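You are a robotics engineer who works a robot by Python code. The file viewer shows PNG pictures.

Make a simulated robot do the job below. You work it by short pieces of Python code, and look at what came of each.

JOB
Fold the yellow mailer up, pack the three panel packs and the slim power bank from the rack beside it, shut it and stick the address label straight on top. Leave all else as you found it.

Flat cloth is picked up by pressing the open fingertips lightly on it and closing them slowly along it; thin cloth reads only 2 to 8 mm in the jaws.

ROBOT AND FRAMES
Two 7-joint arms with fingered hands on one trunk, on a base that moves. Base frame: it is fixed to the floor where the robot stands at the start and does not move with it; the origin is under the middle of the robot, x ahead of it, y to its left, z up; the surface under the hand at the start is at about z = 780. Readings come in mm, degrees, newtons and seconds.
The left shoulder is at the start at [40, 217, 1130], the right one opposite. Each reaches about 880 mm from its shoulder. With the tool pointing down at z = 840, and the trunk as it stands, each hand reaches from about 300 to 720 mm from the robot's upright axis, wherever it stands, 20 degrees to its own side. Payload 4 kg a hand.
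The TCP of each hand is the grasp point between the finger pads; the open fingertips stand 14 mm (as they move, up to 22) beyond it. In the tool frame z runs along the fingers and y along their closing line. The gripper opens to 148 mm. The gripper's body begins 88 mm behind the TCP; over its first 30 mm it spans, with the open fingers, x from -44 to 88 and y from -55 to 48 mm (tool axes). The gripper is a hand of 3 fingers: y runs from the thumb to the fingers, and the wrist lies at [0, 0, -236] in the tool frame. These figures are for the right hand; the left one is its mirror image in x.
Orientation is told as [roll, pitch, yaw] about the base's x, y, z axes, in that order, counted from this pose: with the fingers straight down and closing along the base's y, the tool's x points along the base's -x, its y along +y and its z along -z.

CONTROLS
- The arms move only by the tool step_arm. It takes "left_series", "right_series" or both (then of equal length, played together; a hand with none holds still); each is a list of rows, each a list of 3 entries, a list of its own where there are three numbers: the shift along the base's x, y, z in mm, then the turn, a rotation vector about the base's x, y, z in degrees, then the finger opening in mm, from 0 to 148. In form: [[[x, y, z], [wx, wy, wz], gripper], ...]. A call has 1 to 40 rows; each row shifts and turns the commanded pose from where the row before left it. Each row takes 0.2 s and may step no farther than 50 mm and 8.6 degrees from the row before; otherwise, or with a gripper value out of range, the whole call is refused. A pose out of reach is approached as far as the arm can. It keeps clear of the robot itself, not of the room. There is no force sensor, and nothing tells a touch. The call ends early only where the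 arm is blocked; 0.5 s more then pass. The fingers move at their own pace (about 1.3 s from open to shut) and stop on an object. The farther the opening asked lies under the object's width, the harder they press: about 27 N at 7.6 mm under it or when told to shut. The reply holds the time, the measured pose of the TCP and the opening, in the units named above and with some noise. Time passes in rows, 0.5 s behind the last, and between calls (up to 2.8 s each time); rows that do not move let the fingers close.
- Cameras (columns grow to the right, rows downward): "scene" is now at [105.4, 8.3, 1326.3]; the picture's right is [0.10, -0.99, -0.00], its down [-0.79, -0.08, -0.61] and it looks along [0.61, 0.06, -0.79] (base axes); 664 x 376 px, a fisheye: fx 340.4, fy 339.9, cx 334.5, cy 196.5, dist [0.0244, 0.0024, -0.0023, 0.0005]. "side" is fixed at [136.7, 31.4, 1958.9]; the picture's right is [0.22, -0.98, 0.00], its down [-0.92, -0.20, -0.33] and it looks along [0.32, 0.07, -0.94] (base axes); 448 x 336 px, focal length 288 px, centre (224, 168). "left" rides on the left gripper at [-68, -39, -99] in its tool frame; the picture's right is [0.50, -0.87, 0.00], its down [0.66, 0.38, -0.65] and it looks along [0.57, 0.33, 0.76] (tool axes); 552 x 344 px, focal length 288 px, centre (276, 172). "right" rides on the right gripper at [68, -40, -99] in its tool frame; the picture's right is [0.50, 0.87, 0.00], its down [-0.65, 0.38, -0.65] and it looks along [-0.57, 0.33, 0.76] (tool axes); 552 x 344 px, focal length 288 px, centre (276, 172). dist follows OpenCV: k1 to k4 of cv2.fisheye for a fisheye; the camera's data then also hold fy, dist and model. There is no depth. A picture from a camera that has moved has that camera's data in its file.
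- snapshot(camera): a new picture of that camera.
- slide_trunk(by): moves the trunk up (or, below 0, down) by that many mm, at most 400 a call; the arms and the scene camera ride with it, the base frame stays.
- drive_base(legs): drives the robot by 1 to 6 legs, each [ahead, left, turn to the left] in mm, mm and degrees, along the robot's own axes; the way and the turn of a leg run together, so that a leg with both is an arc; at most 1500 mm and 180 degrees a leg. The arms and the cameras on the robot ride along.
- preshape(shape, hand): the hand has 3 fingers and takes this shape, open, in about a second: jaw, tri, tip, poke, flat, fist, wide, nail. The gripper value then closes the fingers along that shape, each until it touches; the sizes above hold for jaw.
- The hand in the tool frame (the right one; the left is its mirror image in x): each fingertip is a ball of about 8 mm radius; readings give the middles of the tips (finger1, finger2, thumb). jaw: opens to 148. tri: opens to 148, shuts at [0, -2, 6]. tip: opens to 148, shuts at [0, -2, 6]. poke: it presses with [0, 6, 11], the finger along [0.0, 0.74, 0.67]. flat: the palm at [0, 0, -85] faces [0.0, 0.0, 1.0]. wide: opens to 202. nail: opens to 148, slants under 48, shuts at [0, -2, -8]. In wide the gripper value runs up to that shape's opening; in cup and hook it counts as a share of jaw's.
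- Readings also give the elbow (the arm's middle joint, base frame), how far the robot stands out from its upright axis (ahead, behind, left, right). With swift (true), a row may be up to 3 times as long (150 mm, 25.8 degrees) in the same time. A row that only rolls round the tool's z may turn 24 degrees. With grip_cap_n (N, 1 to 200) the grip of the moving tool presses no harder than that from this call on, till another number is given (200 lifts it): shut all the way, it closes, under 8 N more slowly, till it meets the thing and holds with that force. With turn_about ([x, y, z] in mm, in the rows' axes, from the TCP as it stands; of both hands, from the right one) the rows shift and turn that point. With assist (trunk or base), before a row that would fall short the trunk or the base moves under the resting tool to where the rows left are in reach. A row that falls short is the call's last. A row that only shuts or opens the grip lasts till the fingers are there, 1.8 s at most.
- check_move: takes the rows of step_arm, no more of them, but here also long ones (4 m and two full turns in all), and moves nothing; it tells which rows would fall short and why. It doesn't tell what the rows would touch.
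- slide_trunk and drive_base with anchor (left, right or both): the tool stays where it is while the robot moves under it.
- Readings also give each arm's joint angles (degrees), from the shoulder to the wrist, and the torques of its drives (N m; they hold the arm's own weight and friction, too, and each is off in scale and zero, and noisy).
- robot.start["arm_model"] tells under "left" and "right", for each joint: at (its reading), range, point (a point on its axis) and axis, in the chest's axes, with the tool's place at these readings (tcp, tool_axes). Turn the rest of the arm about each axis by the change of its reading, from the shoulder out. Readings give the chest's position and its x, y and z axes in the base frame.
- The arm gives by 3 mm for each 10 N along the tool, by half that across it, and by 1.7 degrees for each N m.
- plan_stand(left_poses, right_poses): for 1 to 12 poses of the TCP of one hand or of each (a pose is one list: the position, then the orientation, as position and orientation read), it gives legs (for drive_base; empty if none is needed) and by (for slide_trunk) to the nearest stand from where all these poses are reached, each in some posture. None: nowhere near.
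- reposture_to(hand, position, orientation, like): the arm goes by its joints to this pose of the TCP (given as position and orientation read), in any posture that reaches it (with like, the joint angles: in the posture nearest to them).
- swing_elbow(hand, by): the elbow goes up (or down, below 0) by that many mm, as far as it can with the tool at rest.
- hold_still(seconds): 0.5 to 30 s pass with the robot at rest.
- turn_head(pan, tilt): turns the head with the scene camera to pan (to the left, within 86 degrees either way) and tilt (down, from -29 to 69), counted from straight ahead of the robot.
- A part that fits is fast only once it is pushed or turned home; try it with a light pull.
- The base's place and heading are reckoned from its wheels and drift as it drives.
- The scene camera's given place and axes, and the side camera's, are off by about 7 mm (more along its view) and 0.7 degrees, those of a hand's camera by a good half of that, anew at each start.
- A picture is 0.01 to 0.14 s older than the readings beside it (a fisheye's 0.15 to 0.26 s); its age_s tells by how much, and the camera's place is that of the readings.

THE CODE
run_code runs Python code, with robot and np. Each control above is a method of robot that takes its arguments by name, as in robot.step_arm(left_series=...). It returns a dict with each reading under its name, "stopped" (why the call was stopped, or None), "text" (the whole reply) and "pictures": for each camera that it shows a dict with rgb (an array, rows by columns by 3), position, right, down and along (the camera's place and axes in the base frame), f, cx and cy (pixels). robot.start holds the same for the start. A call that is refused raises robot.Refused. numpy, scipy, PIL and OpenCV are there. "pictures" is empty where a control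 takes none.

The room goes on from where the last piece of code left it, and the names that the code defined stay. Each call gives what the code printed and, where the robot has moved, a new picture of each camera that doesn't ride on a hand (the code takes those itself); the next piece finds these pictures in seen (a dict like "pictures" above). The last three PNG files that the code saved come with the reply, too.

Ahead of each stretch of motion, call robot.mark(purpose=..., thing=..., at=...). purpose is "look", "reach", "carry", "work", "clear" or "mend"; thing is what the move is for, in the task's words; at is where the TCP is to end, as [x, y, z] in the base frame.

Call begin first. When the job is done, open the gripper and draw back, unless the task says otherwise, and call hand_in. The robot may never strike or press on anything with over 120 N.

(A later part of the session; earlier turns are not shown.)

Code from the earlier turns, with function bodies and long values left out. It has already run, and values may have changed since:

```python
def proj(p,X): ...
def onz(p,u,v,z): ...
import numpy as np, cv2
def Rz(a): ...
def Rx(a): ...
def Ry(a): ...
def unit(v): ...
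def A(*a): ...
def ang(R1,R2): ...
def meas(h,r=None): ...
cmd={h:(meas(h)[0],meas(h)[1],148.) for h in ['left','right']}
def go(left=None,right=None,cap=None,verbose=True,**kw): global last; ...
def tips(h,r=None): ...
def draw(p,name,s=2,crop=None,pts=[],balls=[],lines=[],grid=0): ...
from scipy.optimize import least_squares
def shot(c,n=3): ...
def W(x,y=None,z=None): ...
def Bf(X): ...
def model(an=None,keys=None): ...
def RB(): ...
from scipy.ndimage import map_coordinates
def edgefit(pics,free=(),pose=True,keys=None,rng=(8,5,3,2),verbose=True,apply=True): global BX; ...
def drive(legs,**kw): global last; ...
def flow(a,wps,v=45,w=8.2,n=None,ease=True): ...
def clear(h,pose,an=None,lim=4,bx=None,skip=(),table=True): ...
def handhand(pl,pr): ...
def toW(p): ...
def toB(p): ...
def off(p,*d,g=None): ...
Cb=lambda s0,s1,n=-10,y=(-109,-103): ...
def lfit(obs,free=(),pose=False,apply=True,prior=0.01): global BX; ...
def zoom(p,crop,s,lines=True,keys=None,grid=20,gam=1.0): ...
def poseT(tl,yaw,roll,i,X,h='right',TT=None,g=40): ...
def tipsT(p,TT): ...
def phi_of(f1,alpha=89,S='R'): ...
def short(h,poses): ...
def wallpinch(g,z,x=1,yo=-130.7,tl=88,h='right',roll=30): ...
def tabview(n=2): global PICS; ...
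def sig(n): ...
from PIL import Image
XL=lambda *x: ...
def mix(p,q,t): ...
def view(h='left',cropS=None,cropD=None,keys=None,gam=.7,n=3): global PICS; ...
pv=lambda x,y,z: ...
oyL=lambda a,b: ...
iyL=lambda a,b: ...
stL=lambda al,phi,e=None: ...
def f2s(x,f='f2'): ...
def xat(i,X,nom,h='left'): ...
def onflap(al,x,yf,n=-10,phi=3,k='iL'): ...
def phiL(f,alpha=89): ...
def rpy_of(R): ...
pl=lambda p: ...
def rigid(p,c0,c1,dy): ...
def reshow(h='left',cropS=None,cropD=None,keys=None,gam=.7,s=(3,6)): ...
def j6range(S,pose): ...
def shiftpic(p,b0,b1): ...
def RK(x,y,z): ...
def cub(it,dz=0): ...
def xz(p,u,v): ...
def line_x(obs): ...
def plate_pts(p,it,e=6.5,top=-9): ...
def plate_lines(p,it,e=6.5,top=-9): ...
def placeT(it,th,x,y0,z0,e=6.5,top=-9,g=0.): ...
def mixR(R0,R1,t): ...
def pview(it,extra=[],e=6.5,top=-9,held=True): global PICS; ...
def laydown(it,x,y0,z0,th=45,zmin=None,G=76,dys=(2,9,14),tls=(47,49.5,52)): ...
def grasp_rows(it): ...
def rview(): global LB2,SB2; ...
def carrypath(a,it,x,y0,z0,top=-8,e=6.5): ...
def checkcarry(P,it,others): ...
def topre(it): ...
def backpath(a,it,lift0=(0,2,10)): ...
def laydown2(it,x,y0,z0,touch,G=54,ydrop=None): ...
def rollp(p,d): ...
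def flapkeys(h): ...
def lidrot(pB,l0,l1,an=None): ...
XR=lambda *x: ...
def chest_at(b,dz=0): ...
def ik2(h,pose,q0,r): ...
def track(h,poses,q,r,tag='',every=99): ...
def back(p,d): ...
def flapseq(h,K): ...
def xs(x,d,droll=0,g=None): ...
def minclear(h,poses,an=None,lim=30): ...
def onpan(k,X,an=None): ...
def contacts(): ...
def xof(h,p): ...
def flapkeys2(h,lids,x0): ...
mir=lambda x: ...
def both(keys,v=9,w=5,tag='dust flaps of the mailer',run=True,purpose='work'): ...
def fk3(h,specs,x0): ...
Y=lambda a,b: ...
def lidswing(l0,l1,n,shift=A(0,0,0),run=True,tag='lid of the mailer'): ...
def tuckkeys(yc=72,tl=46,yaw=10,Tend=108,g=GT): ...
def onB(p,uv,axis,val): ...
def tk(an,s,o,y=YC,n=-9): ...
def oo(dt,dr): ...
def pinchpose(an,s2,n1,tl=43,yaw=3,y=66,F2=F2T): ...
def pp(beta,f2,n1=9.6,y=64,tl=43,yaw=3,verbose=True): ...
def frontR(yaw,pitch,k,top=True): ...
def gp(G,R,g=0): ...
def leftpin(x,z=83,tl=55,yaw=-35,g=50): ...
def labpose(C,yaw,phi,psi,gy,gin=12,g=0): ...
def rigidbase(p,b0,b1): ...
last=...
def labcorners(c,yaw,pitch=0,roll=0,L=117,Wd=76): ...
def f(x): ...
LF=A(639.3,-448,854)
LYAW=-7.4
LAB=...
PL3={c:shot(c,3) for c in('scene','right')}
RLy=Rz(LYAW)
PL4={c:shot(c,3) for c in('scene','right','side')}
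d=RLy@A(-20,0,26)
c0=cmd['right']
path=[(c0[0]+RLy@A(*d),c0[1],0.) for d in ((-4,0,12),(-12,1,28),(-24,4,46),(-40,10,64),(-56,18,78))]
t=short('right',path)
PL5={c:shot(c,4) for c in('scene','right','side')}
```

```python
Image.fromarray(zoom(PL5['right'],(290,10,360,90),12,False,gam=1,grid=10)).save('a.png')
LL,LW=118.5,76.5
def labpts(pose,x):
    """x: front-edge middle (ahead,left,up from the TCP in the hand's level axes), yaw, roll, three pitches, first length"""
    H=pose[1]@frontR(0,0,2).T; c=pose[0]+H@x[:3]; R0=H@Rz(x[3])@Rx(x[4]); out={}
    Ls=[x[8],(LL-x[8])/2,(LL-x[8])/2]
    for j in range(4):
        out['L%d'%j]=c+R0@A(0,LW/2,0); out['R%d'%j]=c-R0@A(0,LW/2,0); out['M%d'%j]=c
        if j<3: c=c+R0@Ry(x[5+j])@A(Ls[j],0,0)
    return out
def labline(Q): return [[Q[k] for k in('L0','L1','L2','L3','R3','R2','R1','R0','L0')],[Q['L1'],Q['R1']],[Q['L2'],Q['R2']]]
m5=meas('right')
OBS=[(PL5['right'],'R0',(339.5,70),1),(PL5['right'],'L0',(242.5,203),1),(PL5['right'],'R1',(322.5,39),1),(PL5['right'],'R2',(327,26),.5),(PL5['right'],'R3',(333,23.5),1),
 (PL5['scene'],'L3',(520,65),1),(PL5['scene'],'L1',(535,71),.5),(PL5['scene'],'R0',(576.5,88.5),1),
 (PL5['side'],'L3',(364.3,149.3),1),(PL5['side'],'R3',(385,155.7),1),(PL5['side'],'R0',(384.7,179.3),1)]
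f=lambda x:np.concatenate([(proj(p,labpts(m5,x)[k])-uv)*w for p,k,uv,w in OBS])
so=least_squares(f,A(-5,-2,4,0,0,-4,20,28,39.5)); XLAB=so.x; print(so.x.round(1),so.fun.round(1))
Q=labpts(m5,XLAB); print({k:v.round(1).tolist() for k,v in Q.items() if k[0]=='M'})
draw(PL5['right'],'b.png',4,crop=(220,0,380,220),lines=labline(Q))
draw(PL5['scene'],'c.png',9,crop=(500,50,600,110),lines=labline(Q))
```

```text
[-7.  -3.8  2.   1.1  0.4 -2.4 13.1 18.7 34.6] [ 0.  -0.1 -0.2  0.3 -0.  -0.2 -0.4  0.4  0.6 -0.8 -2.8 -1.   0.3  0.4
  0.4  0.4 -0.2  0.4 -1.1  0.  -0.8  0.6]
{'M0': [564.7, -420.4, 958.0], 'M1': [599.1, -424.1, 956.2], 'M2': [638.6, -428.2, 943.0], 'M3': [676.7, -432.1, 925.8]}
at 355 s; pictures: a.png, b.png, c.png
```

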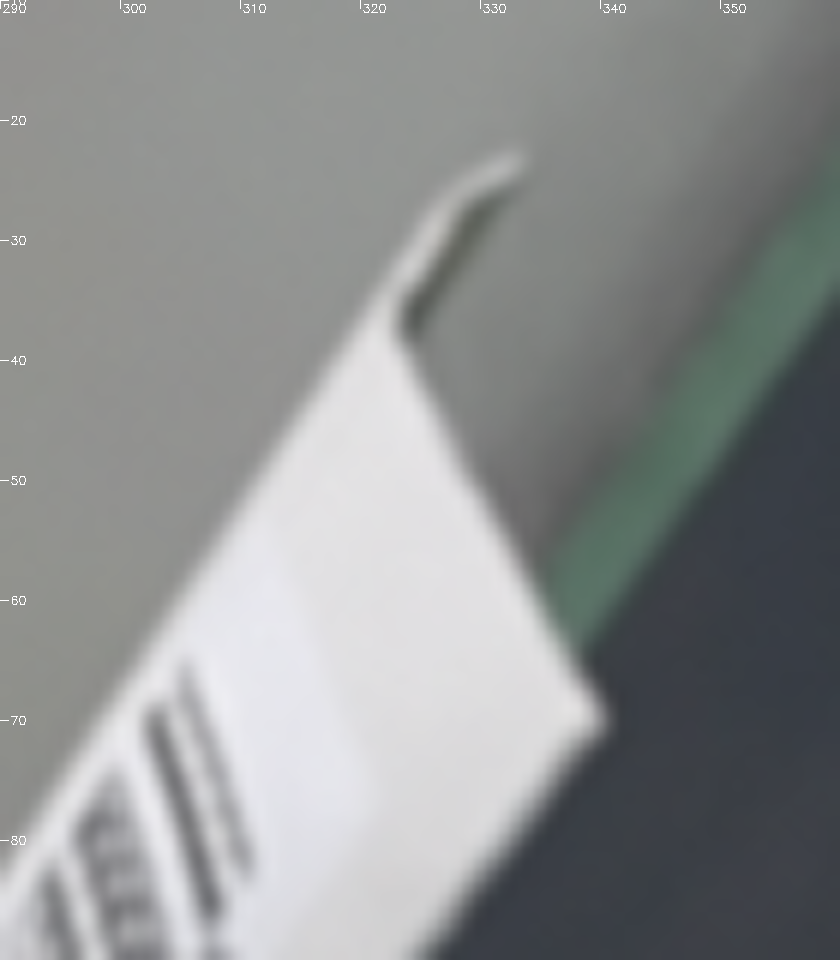

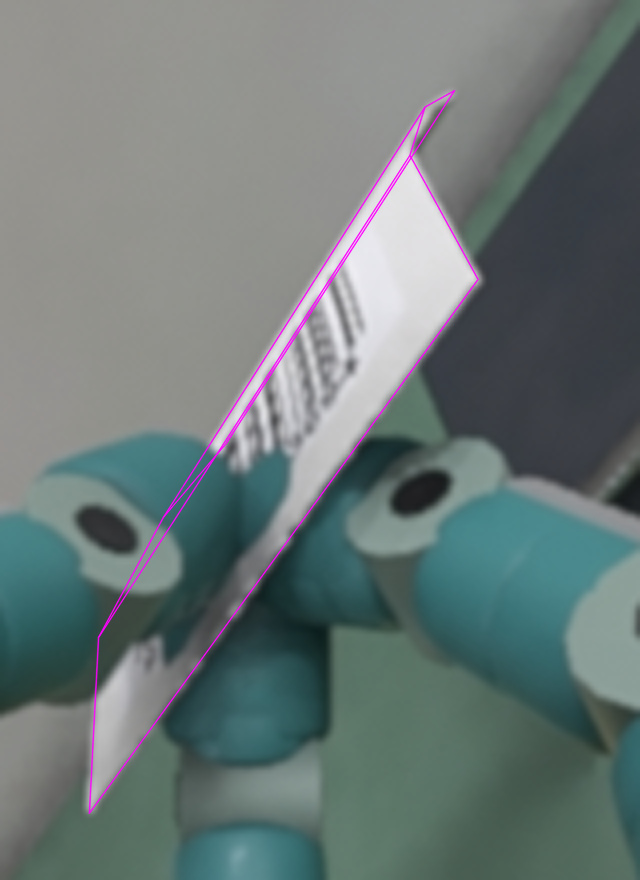

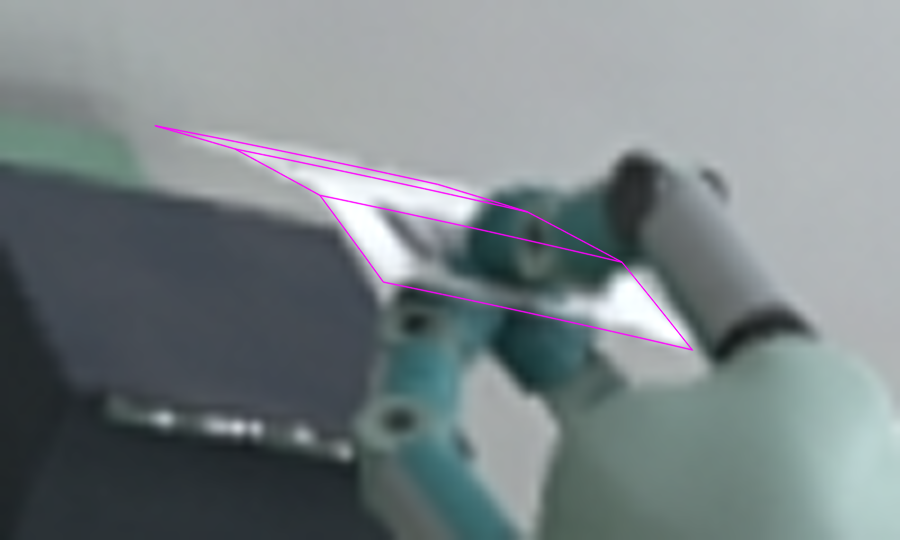

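```python
pL=shot('left',3)
circ=lambda c,r,z=0:[A(c[0]+r*np.cos(t),c[1]+r*np.sin(t),z) for t in np.linspace(0,2*np.pi,25)]
q=dict(pL); q['rgb']=(255*(pL['rgb']/255.)**.6).astype(np.uint8)
draw(q,'a.png',2,lines=[circ((-230,110),290),circ((14,-6),276)])
names=[k for k,v in globals().items() if isinstance(v,dict) and 'rgb' in v]
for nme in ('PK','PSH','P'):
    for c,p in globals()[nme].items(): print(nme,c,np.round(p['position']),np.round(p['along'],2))
for k in names: print(k,np.round(globals()[k]['position']),np.round(globals()[k]['along'],2))
q=dict(PL5['side']); draw(q,'b.png',2,lines=[circ((-230,110),290),circ((14,-6),276)])
```

```text
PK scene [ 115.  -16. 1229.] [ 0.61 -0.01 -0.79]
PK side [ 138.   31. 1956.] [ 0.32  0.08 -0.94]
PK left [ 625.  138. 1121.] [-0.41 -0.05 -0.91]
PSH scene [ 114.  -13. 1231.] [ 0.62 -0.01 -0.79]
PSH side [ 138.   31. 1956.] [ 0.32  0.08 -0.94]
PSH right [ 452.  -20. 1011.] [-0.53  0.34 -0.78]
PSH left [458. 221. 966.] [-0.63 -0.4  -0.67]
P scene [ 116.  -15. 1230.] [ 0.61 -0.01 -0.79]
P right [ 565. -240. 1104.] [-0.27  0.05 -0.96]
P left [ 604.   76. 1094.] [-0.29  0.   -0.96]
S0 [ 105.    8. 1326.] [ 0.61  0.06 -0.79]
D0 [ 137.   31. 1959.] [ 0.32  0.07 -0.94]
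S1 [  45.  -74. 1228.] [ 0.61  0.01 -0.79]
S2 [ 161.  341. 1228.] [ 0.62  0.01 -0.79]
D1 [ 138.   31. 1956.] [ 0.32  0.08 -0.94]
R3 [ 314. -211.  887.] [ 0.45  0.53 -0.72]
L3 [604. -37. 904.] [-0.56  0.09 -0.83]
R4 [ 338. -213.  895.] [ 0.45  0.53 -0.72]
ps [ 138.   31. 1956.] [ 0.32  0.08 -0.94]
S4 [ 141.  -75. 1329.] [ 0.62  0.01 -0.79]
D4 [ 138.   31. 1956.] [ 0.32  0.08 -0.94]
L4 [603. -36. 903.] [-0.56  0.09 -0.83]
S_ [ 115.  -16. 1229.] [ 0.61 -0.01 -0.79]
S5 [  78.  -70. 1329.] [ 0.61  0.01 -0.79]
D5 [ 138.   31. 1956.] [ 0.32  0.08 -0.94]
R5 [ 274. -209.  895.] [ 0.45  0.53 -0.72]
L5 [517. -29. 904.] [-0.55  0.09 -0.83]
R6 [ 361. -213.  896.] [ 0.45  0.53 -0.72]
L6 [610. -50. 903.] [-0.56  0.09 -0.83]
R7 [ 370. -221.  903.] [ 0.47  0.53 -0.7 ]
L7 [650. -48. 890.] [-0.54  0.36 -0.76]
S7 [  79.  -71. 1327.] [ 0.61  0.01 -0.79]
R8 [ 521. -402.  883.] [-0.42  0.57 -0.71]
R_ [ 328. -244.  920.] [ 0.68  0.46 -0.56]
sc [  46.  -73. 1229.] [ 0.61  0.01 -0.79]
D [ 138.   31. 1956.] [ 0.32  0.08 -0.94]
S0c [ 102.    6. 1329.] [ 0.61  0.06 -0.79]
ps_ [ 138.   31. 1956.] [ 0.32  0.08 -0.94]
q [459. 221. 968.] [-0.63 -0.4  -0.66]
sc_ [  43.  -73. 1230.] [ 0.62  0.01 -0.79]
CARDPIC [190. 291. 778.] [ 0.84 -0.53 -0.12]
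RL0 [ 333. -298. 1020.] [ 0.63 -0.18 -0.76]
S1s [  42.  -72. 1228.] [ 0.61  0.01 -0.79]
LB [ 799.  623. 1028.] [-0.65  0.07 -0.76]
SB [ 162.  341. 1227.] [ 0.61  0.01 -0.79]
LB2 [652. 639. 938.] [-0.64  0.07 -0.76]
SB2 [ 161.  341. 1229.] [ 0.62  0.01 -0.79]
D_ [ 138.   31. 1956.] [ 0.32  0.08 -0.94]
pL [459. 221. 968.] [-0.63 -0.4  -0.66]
at 355 s; pictures: a.png, b.png
```

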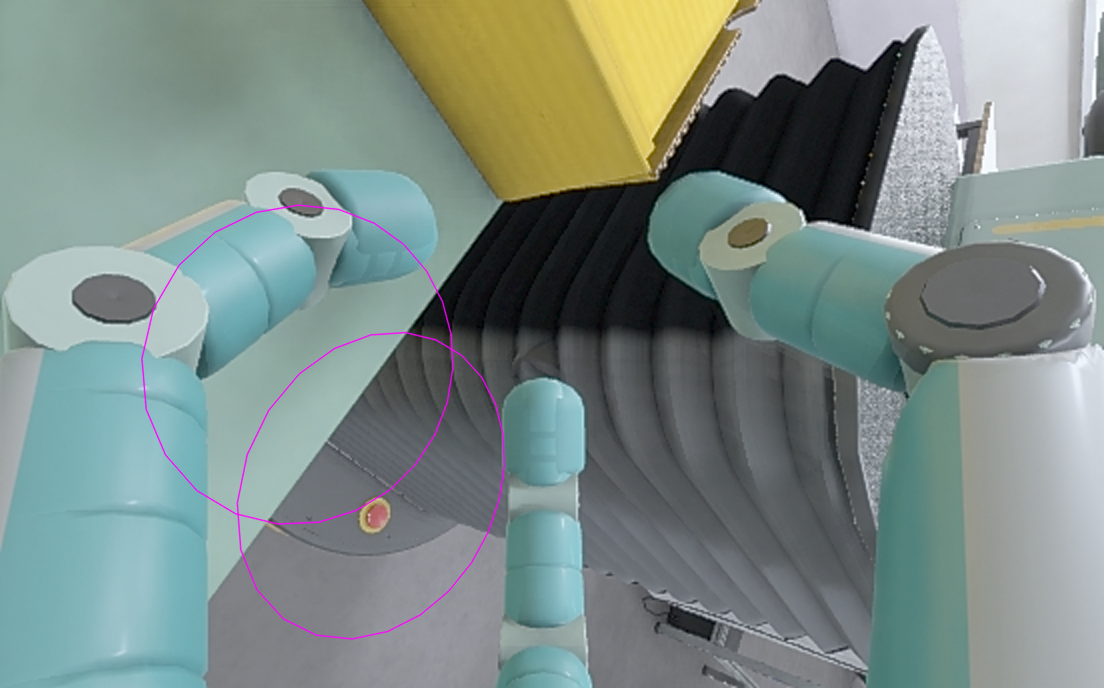

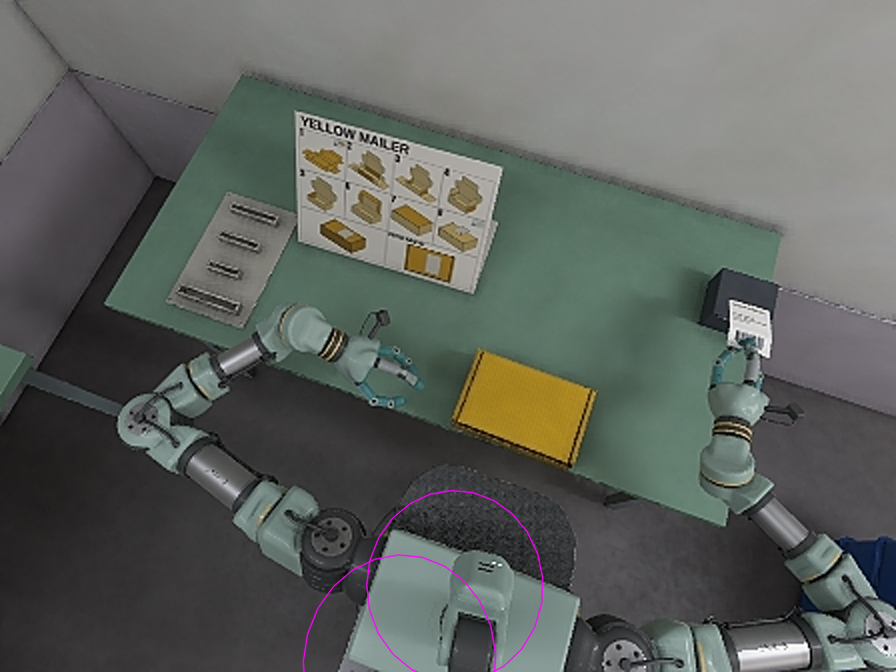

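```python
o=last['robot x, y, heading']; tgt=(-228,110,-20); d=Rz(-o[2]-0.25*(tgt[2]-o[2]))@A(tgt[0]-o[0],tgt[1]-o[1],0); print(d)
robot.mark(purpose='carry',thing='address label',at=rigidbase(cmd['right'],o,tgt)[0].tolist())
drive([[float(d[0]),float(d[1]),float(tgt[2]-o[2])]])
PL6={c:shot(c,4) for c in('scene','right','side','left')}
KS=['base','F','lid','oL','oR','B']
edgefit([PL6['scene']],free=(),rng=(8,5,3,2),keys=['base','F','oL','oR','B'],apply=False)
edgefit([PL6['side']],free=(),rng=(4,3,2),keys=['base','F','oL','oR','B'],apply=False)
Q=labpts(meas('right'),XLAB)
draw(PL6['scene'],'a.png',2,lines=model(keys=KS)+labline(Q))
draw(PL6['right'],'b.png',2,lines=labline(Q))
```

```text
[-258.58690687   72.62858664    0.        ]
base [14.3, -5.9, -6.5] -> [-222.1, 124.8, -19.6] None
left t 357.2 pos [181.2 212.8 888.7] err [ 0.4 -2.   1.8] rpy [-58.4, 0.4, -21.5] dang 0.6 gap 50.1 tips [[-28.9, 16.1, 6.8], [28.3, 16.9, 5.0], [0.2, -32.7, 6.5]] q [66.5, 80.9, -66.9, 120.9, -61.3, 70.7, -86.0]
right t 357.2 pos [ 224.6 -403.7  955.1] err [-2.4  2.3  1.1] rpy [-84.6, -0.1, 69.4] dang 0.4 gap 1.7 tips [[5.7, 2.0, 4.4], [-6.1, 1.5, 5.0], [-0.2, -9.7, 5.2]] q [89.9, 71.4, -100.8, 127.0, 11.9, -66.4, -64.7]
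fit [404.3 -46.  782. ] -7.89 {} n [180] med 0.72
fit [411.8 -53.  782. ] -8.38 {} n [165] med 0.93
at 357 s; pictures: scene, side, a.png, b.png
```

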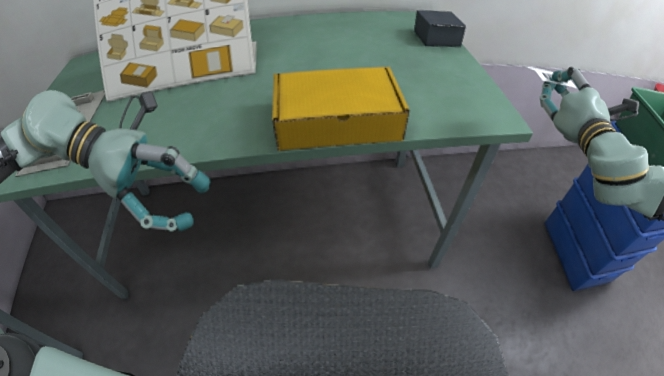

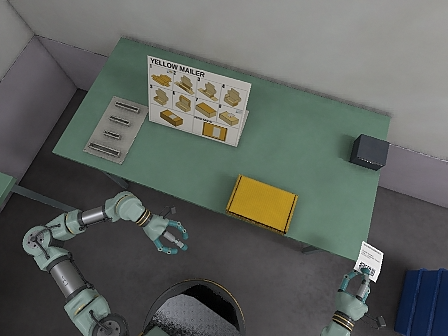

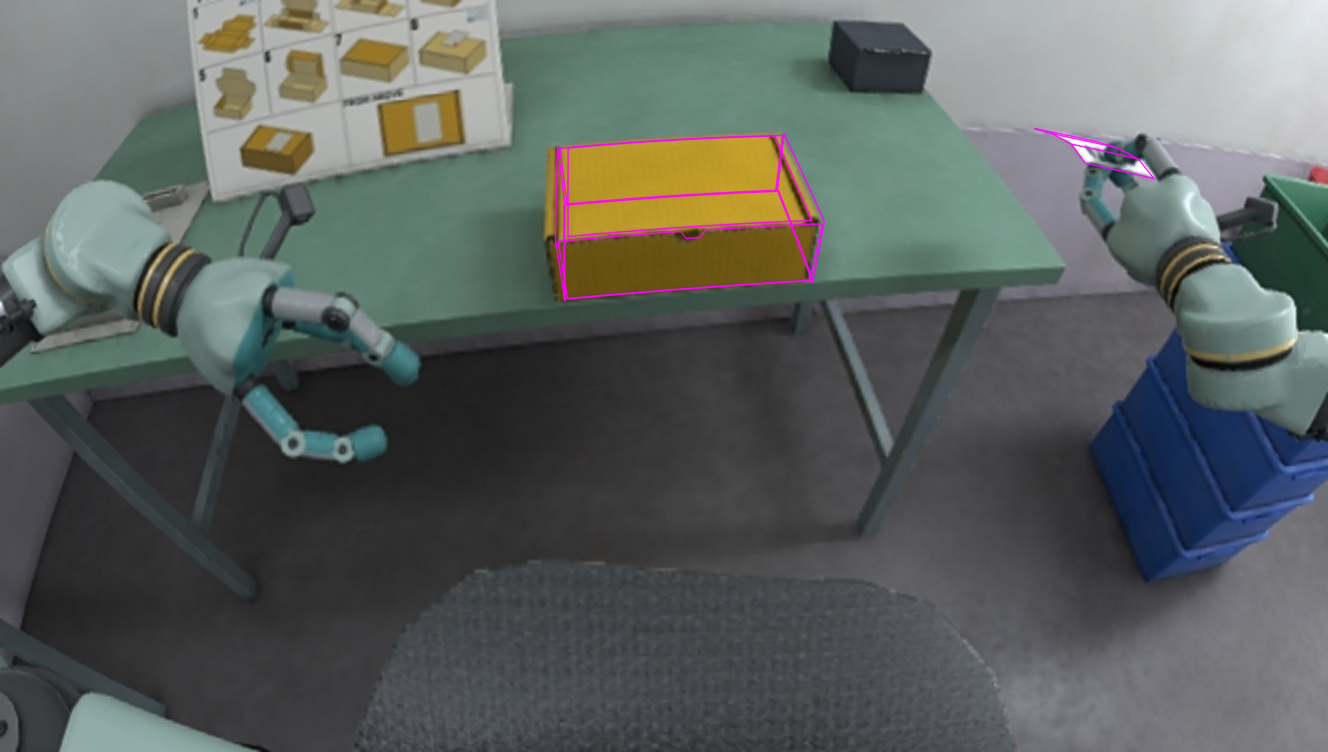

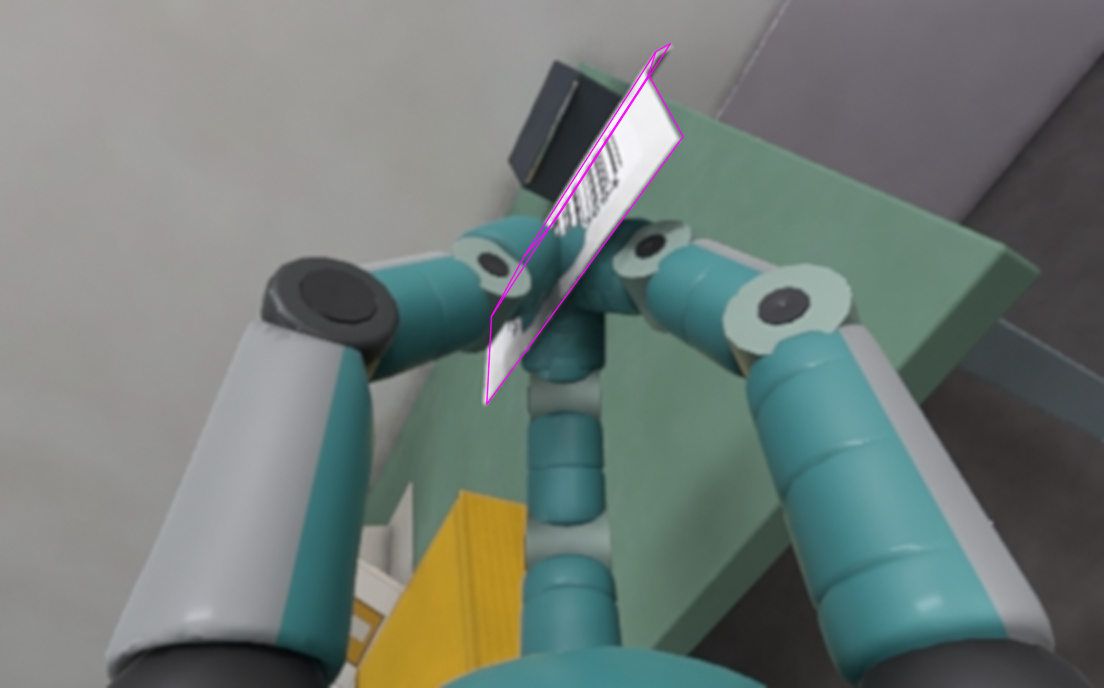

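```python
BX={'o':A(404.3,-46,782),'yaw':-8.0}
for h in cmd:
    m=meas(h); cmd[h]=(m[0]-(A(0.5,-1.5,1) if h=='left' else A(-0.5,1.5,1)),cmd[h][1] if ang(cmd[h][1],m[1])<0.3 else m[1],cmd[h][2])
ZL=75.0
def holdpose(far,pitch,dyaw=0,X=None,g=0.):
    X=XLAB if X is None else X
    R=Rz(BX['yaw']+dyaw)@Ry(pitch)@Rz(-0.5)@frontR(0,0,2); M3=labpts((A(0,0,0),R,0),X)['M3']; return (W(A(*far))-M3,R,g)
hovR=holdpose((59,-20.4,ZL+20),15); print(toB(hovR)[0].round(1))
midR=(W(A(-105,-170,168)),Rz(BX['yaw']-4)@Ry(10)@frontR(0,0,2),0.)
pr_=flow(cmd['right'],[midR,hovR],v=34)
oP=(52,-35,90,50)
def lp(x,y,z,o=None): return XL(*xat(1,A(x,y,z),o or oP,'left'))
hovL=lp(45,15,140)
pl_=flow(cmd['left'],[XL(-70,170,150,42,-25,118,50),hovL],v=34,n=len(pr_))
print(len(pr_),len(pl_),short('right',pr_),short('left',pl_),min(handhand(a,b)[2] for a,b in zip(pl_,pr_)),minclear('left',pl_,lim=60)[:2],minclear('right',pr_,lim=60)[:2])
print([round(float(Bf(labpts(p,XLAB)['M3'])[2])) for p in pr_])
qR=track('right',pr_,last['right_joint angles'],last,every=4); qL=track('left',pl_,last['left_joint angles'],last,every=4)
track('left',[lp(39,-20.4,80)],qL,last,'pin'); track('left',[lp(52,-20.4,80)],qL,last,'far'); track('left',[lp(-50,-20.4,80)],qL,last,'near')
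print(clear('left',lp(39,-20.4,83),lim=12))
```

```text
[-40.4 -18.1 141.8]
12 13 every row is in reach every row is in reach 51 [('f2t-oL', (49, 8)), ('f2t-rL', (49, 8))] [('f1m-F', (45, 11)), ('f2m-F', (45, 11))]
[141, 140, 138, 136, 134, 132, 129, 124, 118, 111, 103, 95]
  right  3 [89, 56, -99, 134, 25, -88, -60] err 0 step 6 elb [-141, -440, 1021]
  right  7 [88, 36, -95, 131, 38, -104, -54] err 0 step 6 elb [-31, -379, 1015]
  right  11 [87, 17, -95, 114, 42, -103, -55] err 0 step 6 elb [48, -289, 1007]
  left  3 [78, 69, -67, 111, -83, 70, -71] err 0 step 6 elb [140, 575, 1010]
  left  7 [89, 51, -74, 99, -105, 71, -64] err 0 step 9 elb [209, 482, 1033]
  left  11 [96, 28, -81, 73, -110, 75, -77] err 0 step 9 elb [247, 341, 1068]
  left  12 [97, 22, -82, 66, -110, 75, -81] err 0 step 9 elb [247, 302, 1075]
  left pin 0 [91, 19, -83, 66, -114, 69, -75] err 0 step 6 elb [249, 279, 1040]
  left far 0 [91, 17, -83, 61, -112, 69, -79] err 0 step 6 elb [247, 269, 1040]
  left near 0 [90, 26, -83, 93, -126, 74, -54] err 0 step 27 elb [250, 323, 1037]
{'f2t-lid': -1, 'f2m-lid': 5}
at 357 s; pictures: scene, side
```

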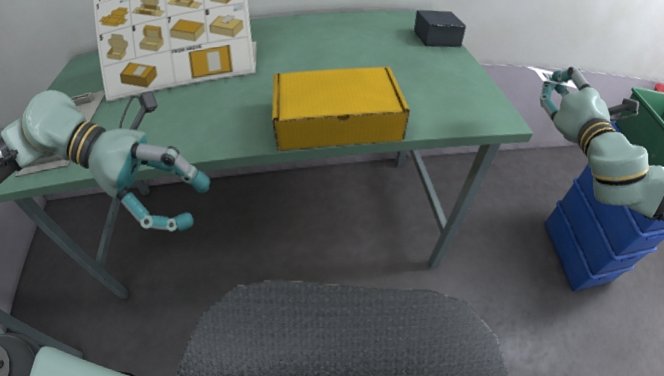

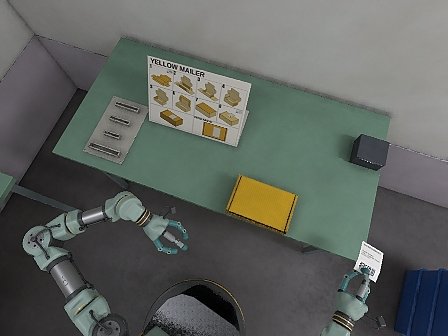

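```python
hovL=lp(45,38,138)
preh=off(hovR,-2,-14,10)
pr_=flow(cmd['right'],[midR,preh],v=34)+[off(hovR,-0.6,-4,3),hovR]
pl_=flow(cmd['left'],[XL(-70,175,150,42,-25,118,50),hovL],v=34,n=len(pr_))
t=[short('right',pr_),short('left',pl_)]; print(len(pr_),len(pl_),t)
if all(x.startswith('every') for x in t):
    robot.mark(purpose='carry',thing='address label',at=hovR[0].tolist()); go(left=pl_,right=pr_)
    PL7={c:shot(c,4) for c in('scene','right','side','left')}
    Q=labpts(meas('right'),XLAB); ln=model(keys=KS)+labline(Q)
    draw(PL7['scene'],'a.png',6,crop=(250,20,450,170),lines=ln,grid=10)
    draw(PL7['right'],'b.png',2,lines=ln,grid=20); draw(PL7['left'],'c.png',2,lines=ln,grid=20)
```

```text
13 13 ['every row is in reach', 'every row is in reach']
left t 361.1 pos [465.5 -37.7 946.4] err [ 1.1 -2.9  0.9] rpy [-21.5, -32.3, -26.7] dang 0.2 gap 50.1 tips [[-28.9, 16.1, 6.8], [28.3, 16.9, 5.0], [0.2, -32.7, 6.5]] q [96.6, 26.2, -81.7, 70.5, -110.6, 75.7, -79.5]
right t 361.1 pos [360.1 -58.  926. ] err [-1.7  0.3  2.2] rpy [-74.8, 0.1, 81.5] dang 0.2 gap 1.7 tips [[5.7, 2.0, 4.4], [-6.1, 1.5, 5.0], [-0.2, -9.7, 5.2]] q [87.0, 17.4, -94.8, 116.0, 42.7, -105.0, -53.9]
at 361 s; pictures: scene, side, a.png, b.png, c.png
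```

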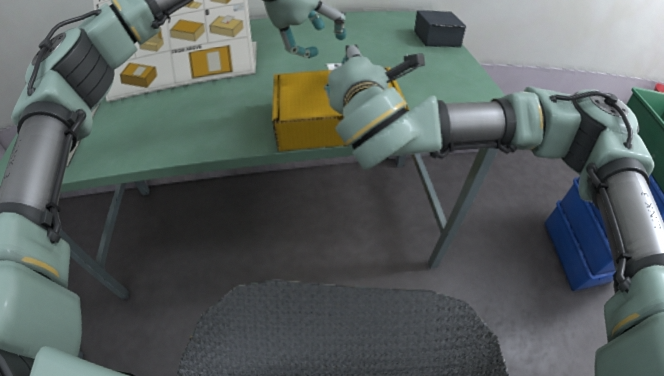

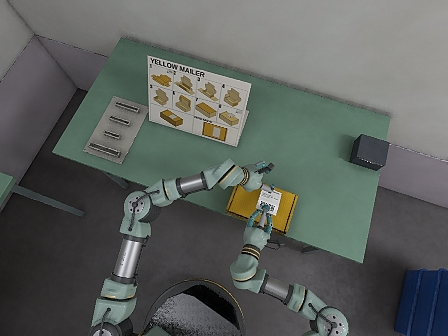

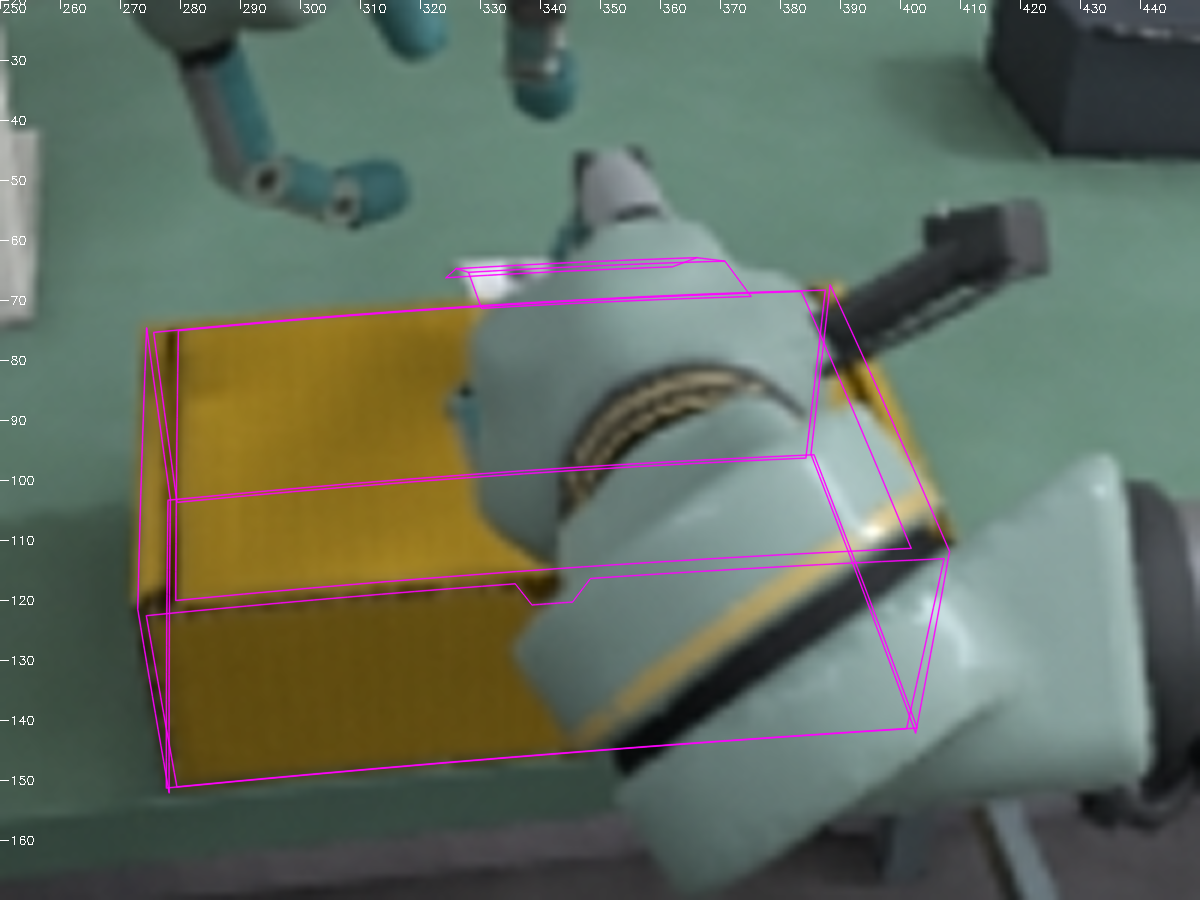

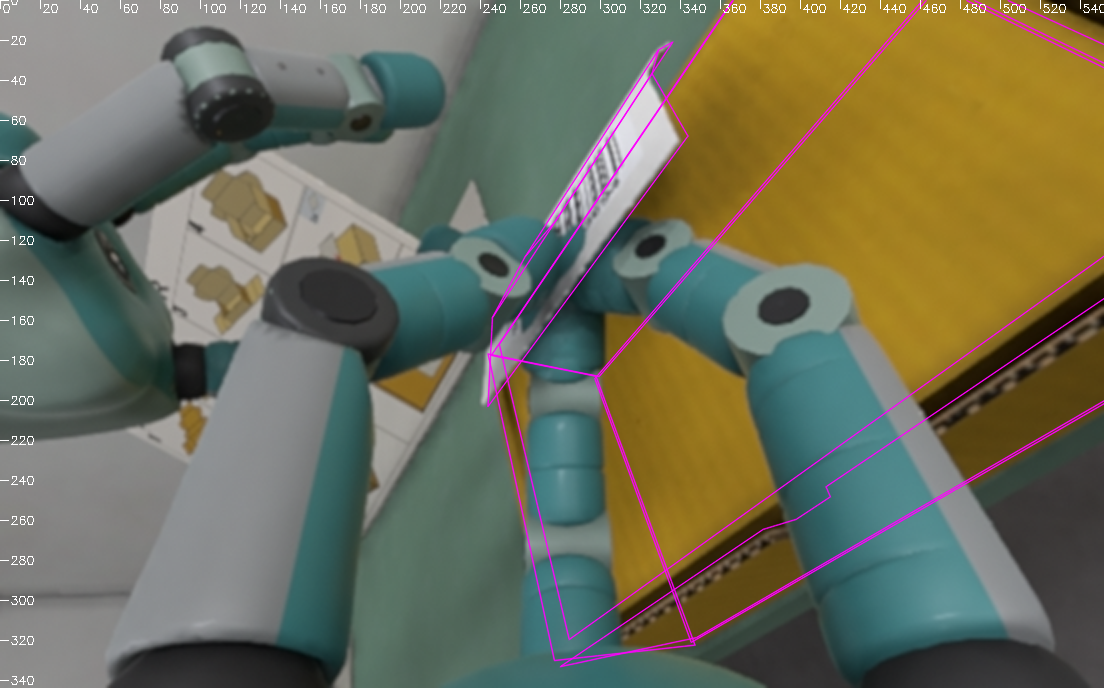

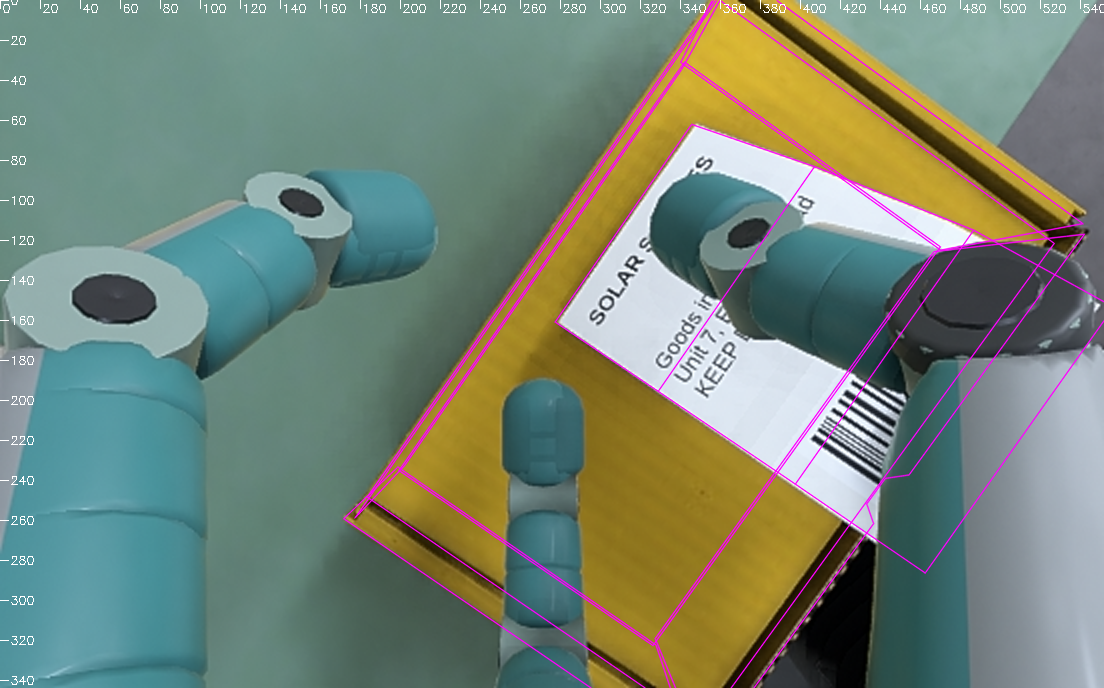

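```python
def edgeline(p,uv0,uv1,chan,n=30,rr=5,mode='step'):
    im=np.asarray(p['rgb'],float); v=im@A(*chan); a,b=A(*uv0),A(*uv1); d=unit(b-a); nn=A(-d[1],d[0]); s=np.linspace(-rr,rr,81); out=[]
    for t in np.linspace(0,1,n):
        q=a+(b-a)*t+s[:,None]*nn; w=map_coordinates(v,[q[:,1]-.5,q[:,0]-.5],order=1)
        if mode=='step':
            g=np.abs(np.gradient(w))**3; k=(g*s).sum()/g.sum()
        else:
            g=np.maximum(np.percentile(w,70)-w,0)**2; k=(g*s).sum()/g.sum()
        out.append(a+(b-a)*t+k*nn)
    return np.array(out)
def planeline(p,U,z,nm):
    X=np.array([onB(p,uv,2,z) if False else Bf(onz(p,uv[0],uv[1],782+z)) for uv in U]); c=X.mean(0); d=np.linalg.svd(X-c)[2][0]
    a=(np.degrees(np.arctan2(d[1],d[0]))+45)%90-45; print(nm,'mid',c.round(1),'angle %.2f'%a,'rms %.2f'%np.std((X-c)@A(-d[1],d[0],0)),'ends',X[0].round(1)[:2],X[-1].round(1)[:2]); return X
p=PL7['left']; YB=(0.5,0.5,-1)
planeline(p,edgeline(p,(192,232),(345,14),YB),75,'lid back edge')
planeline(p,edgeline(p,(382,4),(520,107),(1,1,0),mode='dark',rr=7),75,'right gap')
planeline(p,edgeline(p,(190,255),(245,293),(1,1,0),mode='dark',rr=6),75,'left gap')
planeline(p,edgeline(p,(415,272),(368,338),(1,1,0),rr=3),75,'lid front edge')
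Qb={k:Bf(v) for k,v in Q.items()}; print({k:v.round(1).tolist() for k,v in Qb.items()})
planeline(p,edgeline(p,(282,155),(343,67),(0,0,1)),Qb['M3'][2],'label far edge')
for a,b,uv0,uv1 in (('L3','L2',(285,166),(325,192)),('L2','L1',(335,198),(390,237)),('R3','R2',(352,64),(402,82)),('R2','R1',(412,85),(480,113))):
    U=edgeline(p,uv0,uv1,(0,0,1),rr=4); pa,pb=proj(p,Q[a]),proj(p,Q[b]); d=unit(pb-pa); print(a,b,((U-pa)@A(-d[1],d[0]))[[2,15,27]].round(2))
```

```text
lid back edge mid [77.2 -0.4 75. ] angle 0.18 rms 0.03 ends [76.8 95.3] [ 77.4 -94.6]
right gap mid [  -1.3 -113.4   75. ] angle -0.97 rms 0.49 ends [  60.  -116.9] [ -63.4 -112.5]
left gap mid [ 45.2 109.8  75. ] angle 0.90 rms 0.16 ends [ 69.5 110. ] [ 20.7 109.1]
lid front edge mid [-71.1  56.   75. ] angle 0.13 rms 0.07 ends [-71.1  26.3] [-71.1  86. ]
{'L0': [-48.7, 16.5, 148.2], 'R0': [-48.1, -60.0, 147.3], 'M0': [-48.4, -21.7, 147.8], 'L1': [-14.9, 16.9, 140.5], 'R1': [-14.3, -59.6, 139.7], 'M1': [-14.6, -21.4, 140.1], 'L2': [22.0, 17.4, 120.7], 'R2': [22.6, -59.1, 119.8], 'M2': [22.3, -20.9, 120.2], 'L3': [56.8, 17.9, 97.3], 'R3': [57.4, -58.6, 96.4], 'M3': [57.1, -20.4, 96.8]}
label far edge mid [ 56.4 -21.   96.8] angle 0.21 rms 0.09 ends [56.1 13.1] [ 56.4 -55. ]
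L3 L2 [-0.33 -0.01  0.24]
L2 L1 [0.42 0.68 0.99]
R3 R2 [-0.54 -0.31 -0.03]
R2 R1 [0.6  0.65 0.43]
at 361 s; pictures: none, as the robot has not moved
```

```python
c0=cmd['right']; m0=meas('right'); M0=labpts(m0,XLAB)['M0']; print(Bf(M0).round(1))
def labmove(M0t,dp):
    Rr=RB()@Ry(dp)@RB().T; return (W(A(*M0t))+Rr@(c0[0]-M0),Rr@c0[1],0.)
pr_=[labmove((-46,-22.3,138.5),0),labmove((-44.3,-22.7,131),0),labmove((-43.8,-22.7,126.3),0),labmove((-46.8,-22.7,120.3),0.7),labmove((-49.8,-22.7,113),1.5),labmove((-52.6,-22.7,104.5),2.3)]
print([clear('right',(p[0],p[1],g),lim=10) for p in pr_[-1:] for g in (0,14)])
pl_=flow(cmd['left'],[lp(42,-5,118),lp(40,-20,100)],n=6)
t=[short('right',pr_),short('left',pl_)]; print(len(pr_),len(pl_),t,min(handhand(a,b)[2] for a,b in zip(pl_,pr_)))
if all(x.startswith('every') for x in t):
    robot.mark(purpose='carry',thing='address label (lay on the lid)',at=pr_[-1][0].tolist()); go(left=pl_,right=pr_)
    PL8={c:shot(c,3) for c in('scene','right','left')}
    TG=[W(A(x,y,75.3)) for x,y in ((61,16.2),(61,-60.2),(-57.5,-60.2),(-57.5,16.2),(61,16.2))]
    ln=model(keys=['lid'])+[TG]
    draw(PL8['right'],'b.png',2,lines=ln,grid=20); draw(PL8['left'],'c.png',2,lines=ln,grid=20)
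    for hh in cmd: print(hh,[np.round(Bf(q),1).tolist() for q in tips(hh)])
```

```text
[-48.4 -21.7 147.8]
[{'f1m-F': 3, 'f1p-F': 6, 'f2m-F': 3, 'f2p-F': 6, 'f1t-lid': 5, 'f1m-lid': 3, 'f2t-lid': 5, 'f2m-lid': 3, 'f1m-T': 3, 'f2m-T': 3}, {'f1m-F': 2, 'f1p-F': 6, 'f2m-F': 2, 'f2p-F': 5, 'f1t-lid': 2, 'f1m-lid': 0, 'f2t-lid': 2, 'f2m-lid': 0, 'f1m-T': 1, 'f2m-T': 1}]
6 6 ['every row is in reach', 'every row is in reach'] 44
left t 363.4 pos [452.5 -92.7 908.2] err [ 1.1 -1.2  0.7] rpy [-21.5, -32.3, -26.7] dang 0.2 gap 50.1 tips [[-28.9, 16.1, 6.8], [28.3, 16.9, 5.0], [0.2, -32.7, 6.5]] q [93.2, 19.3, -82.8, 67.7, -113.9, 71.3, -73.8]
right t 363.4 pos [356.4 -59.3 882.1] err [-0.8 -0.7  1.9] rpy [-72.8, -0.1, 81.7] dang 0.3 gap 1.7 tips [[5.7, 2.0, 4.4], [-6.1, 1.5, 5.0], [-0.2, -9.7, 5.2]] q [83.1, 17.5, -96.9, 115.3, 39.3, -103.9, -53.1]
left [[87.6, -37.6, 131.3], [41.5, -20.6, 101.9], [40.5, -69.5, 131.1]]
right [[-42.0, -25.6, 96.9], [-41.2, -13.8, 97.2], [-37.7, -19.7, 107.8]]
at 363 s; pictures: scene, side, b.png, c.png
```

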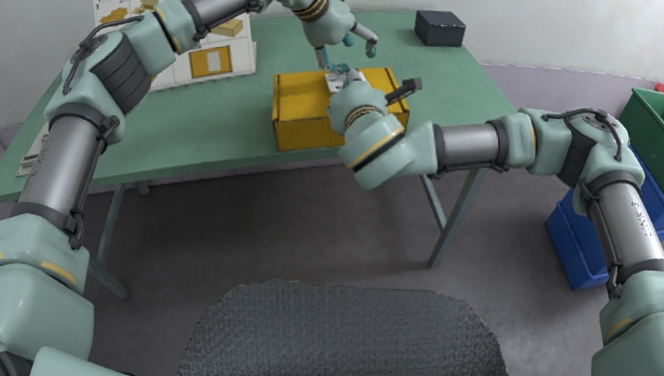

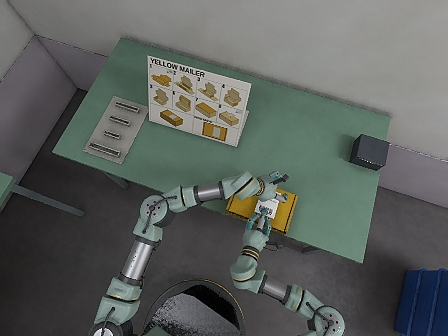

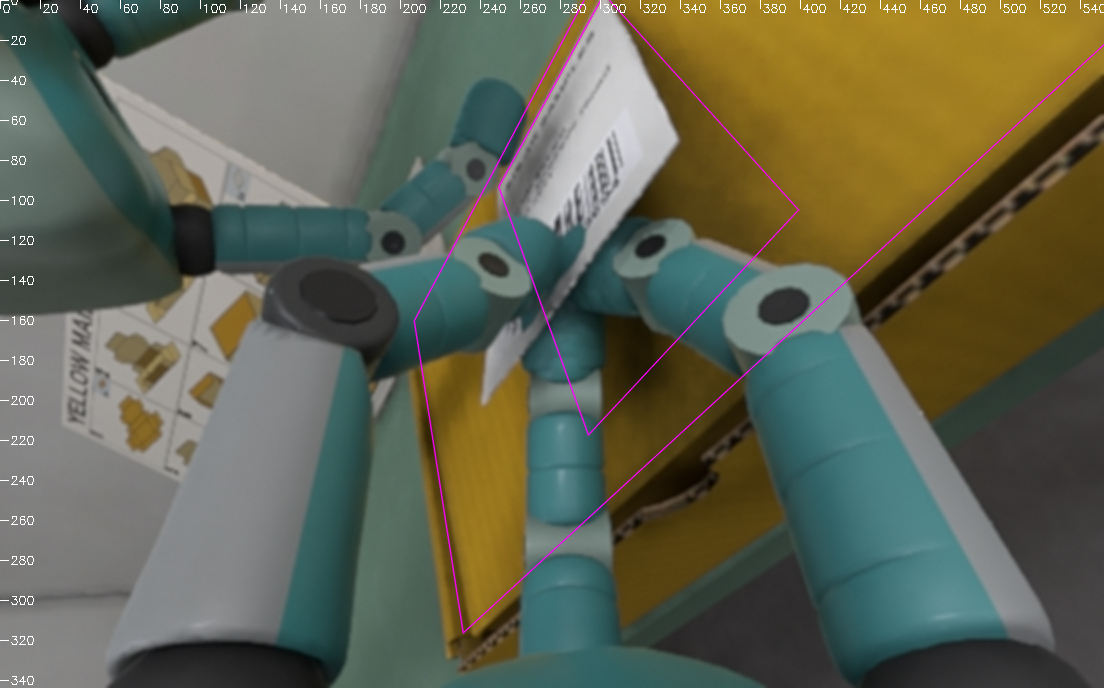

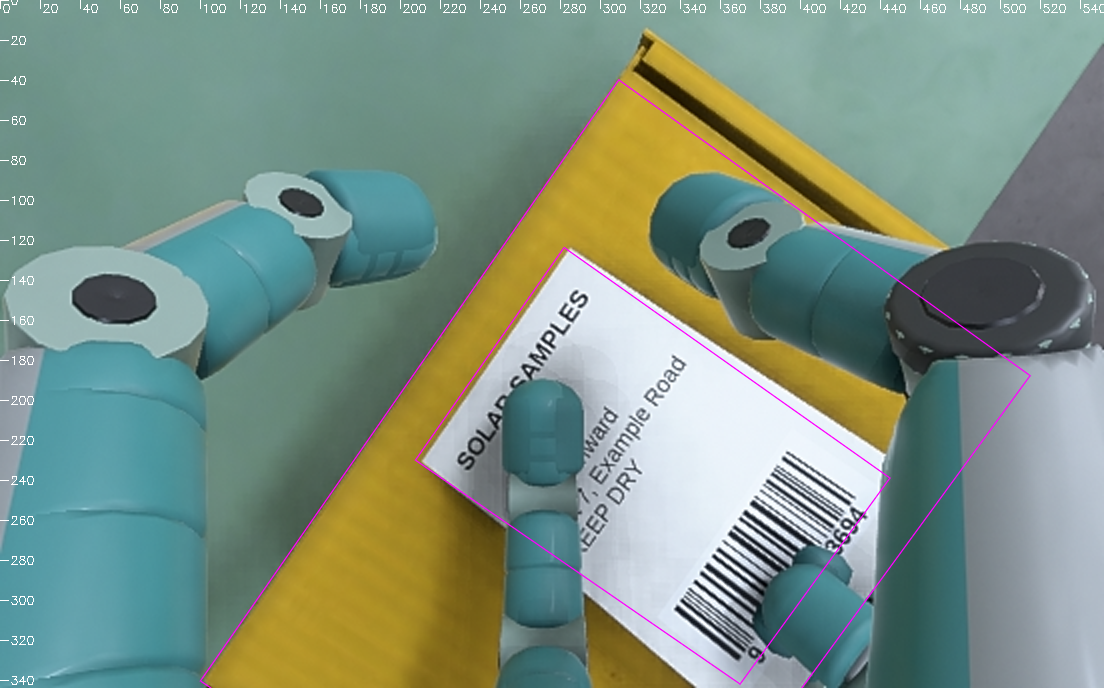

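```python
c0=cmd['right']
pl_=[lp(39,-21,z) for z in (91,85,81,78,78)]
pr_=[off(c0,d,0,0) for d in (0.3,1,2,2,2)]
robot.mark(purpose='work',thing='address label (press far end down)',at=pl_[-1][0].tolist()); go(left=pl_,right=pr_)
print([np.round(Bf(q),1).tolist() for q in tips('left')],last['left_joint torques'])
PL9={c:shot(c,2) for c in('right','left')}
draw(PL9['right'],'b.png',2,lines=ln,grid=20); draw(PL9['left'],'c.png',2,lines=ln,grid=20)
```

```text
left t 364.9 pos [450.7 -93.7 887. ] err [ 0.5 -1.4  1.5] rpy [-21.5, -32.3, -26.6] dang 0.2 gap 48.8 tips [[-28.9, 16.1, 6.8], [25.9, 14.6, 5.3], [0.2, -32.7, 6.5]] q [91.3, 19.6, -83.3, 68.7, -115.0, 69.5, -72.4]
right t 364.9 pos [358.2 -57.6 881.7] err [-1.   1.3  1.5] rpy [-72.8, -0.2, 81.7] dang 0.4 gap 1.7 tips [[5.7, 2.0, 4.4], [-6.1, 1.5, 5.0], [-0.2, -9.7, 5.2]] q [83.1, 17.3, -96.9, 114.7, 39.2, -103.4, -53.3]
[[85.9, -38.8, 110.1], [40.8, -24.5, 82.5], [39.0, -70.8, 109.9]] [17.79, -1.13, 5.19, -0.23, 0.04, -0.12, 0.05]
at 365 s; pictures: scene, side, b.png, c.png
```

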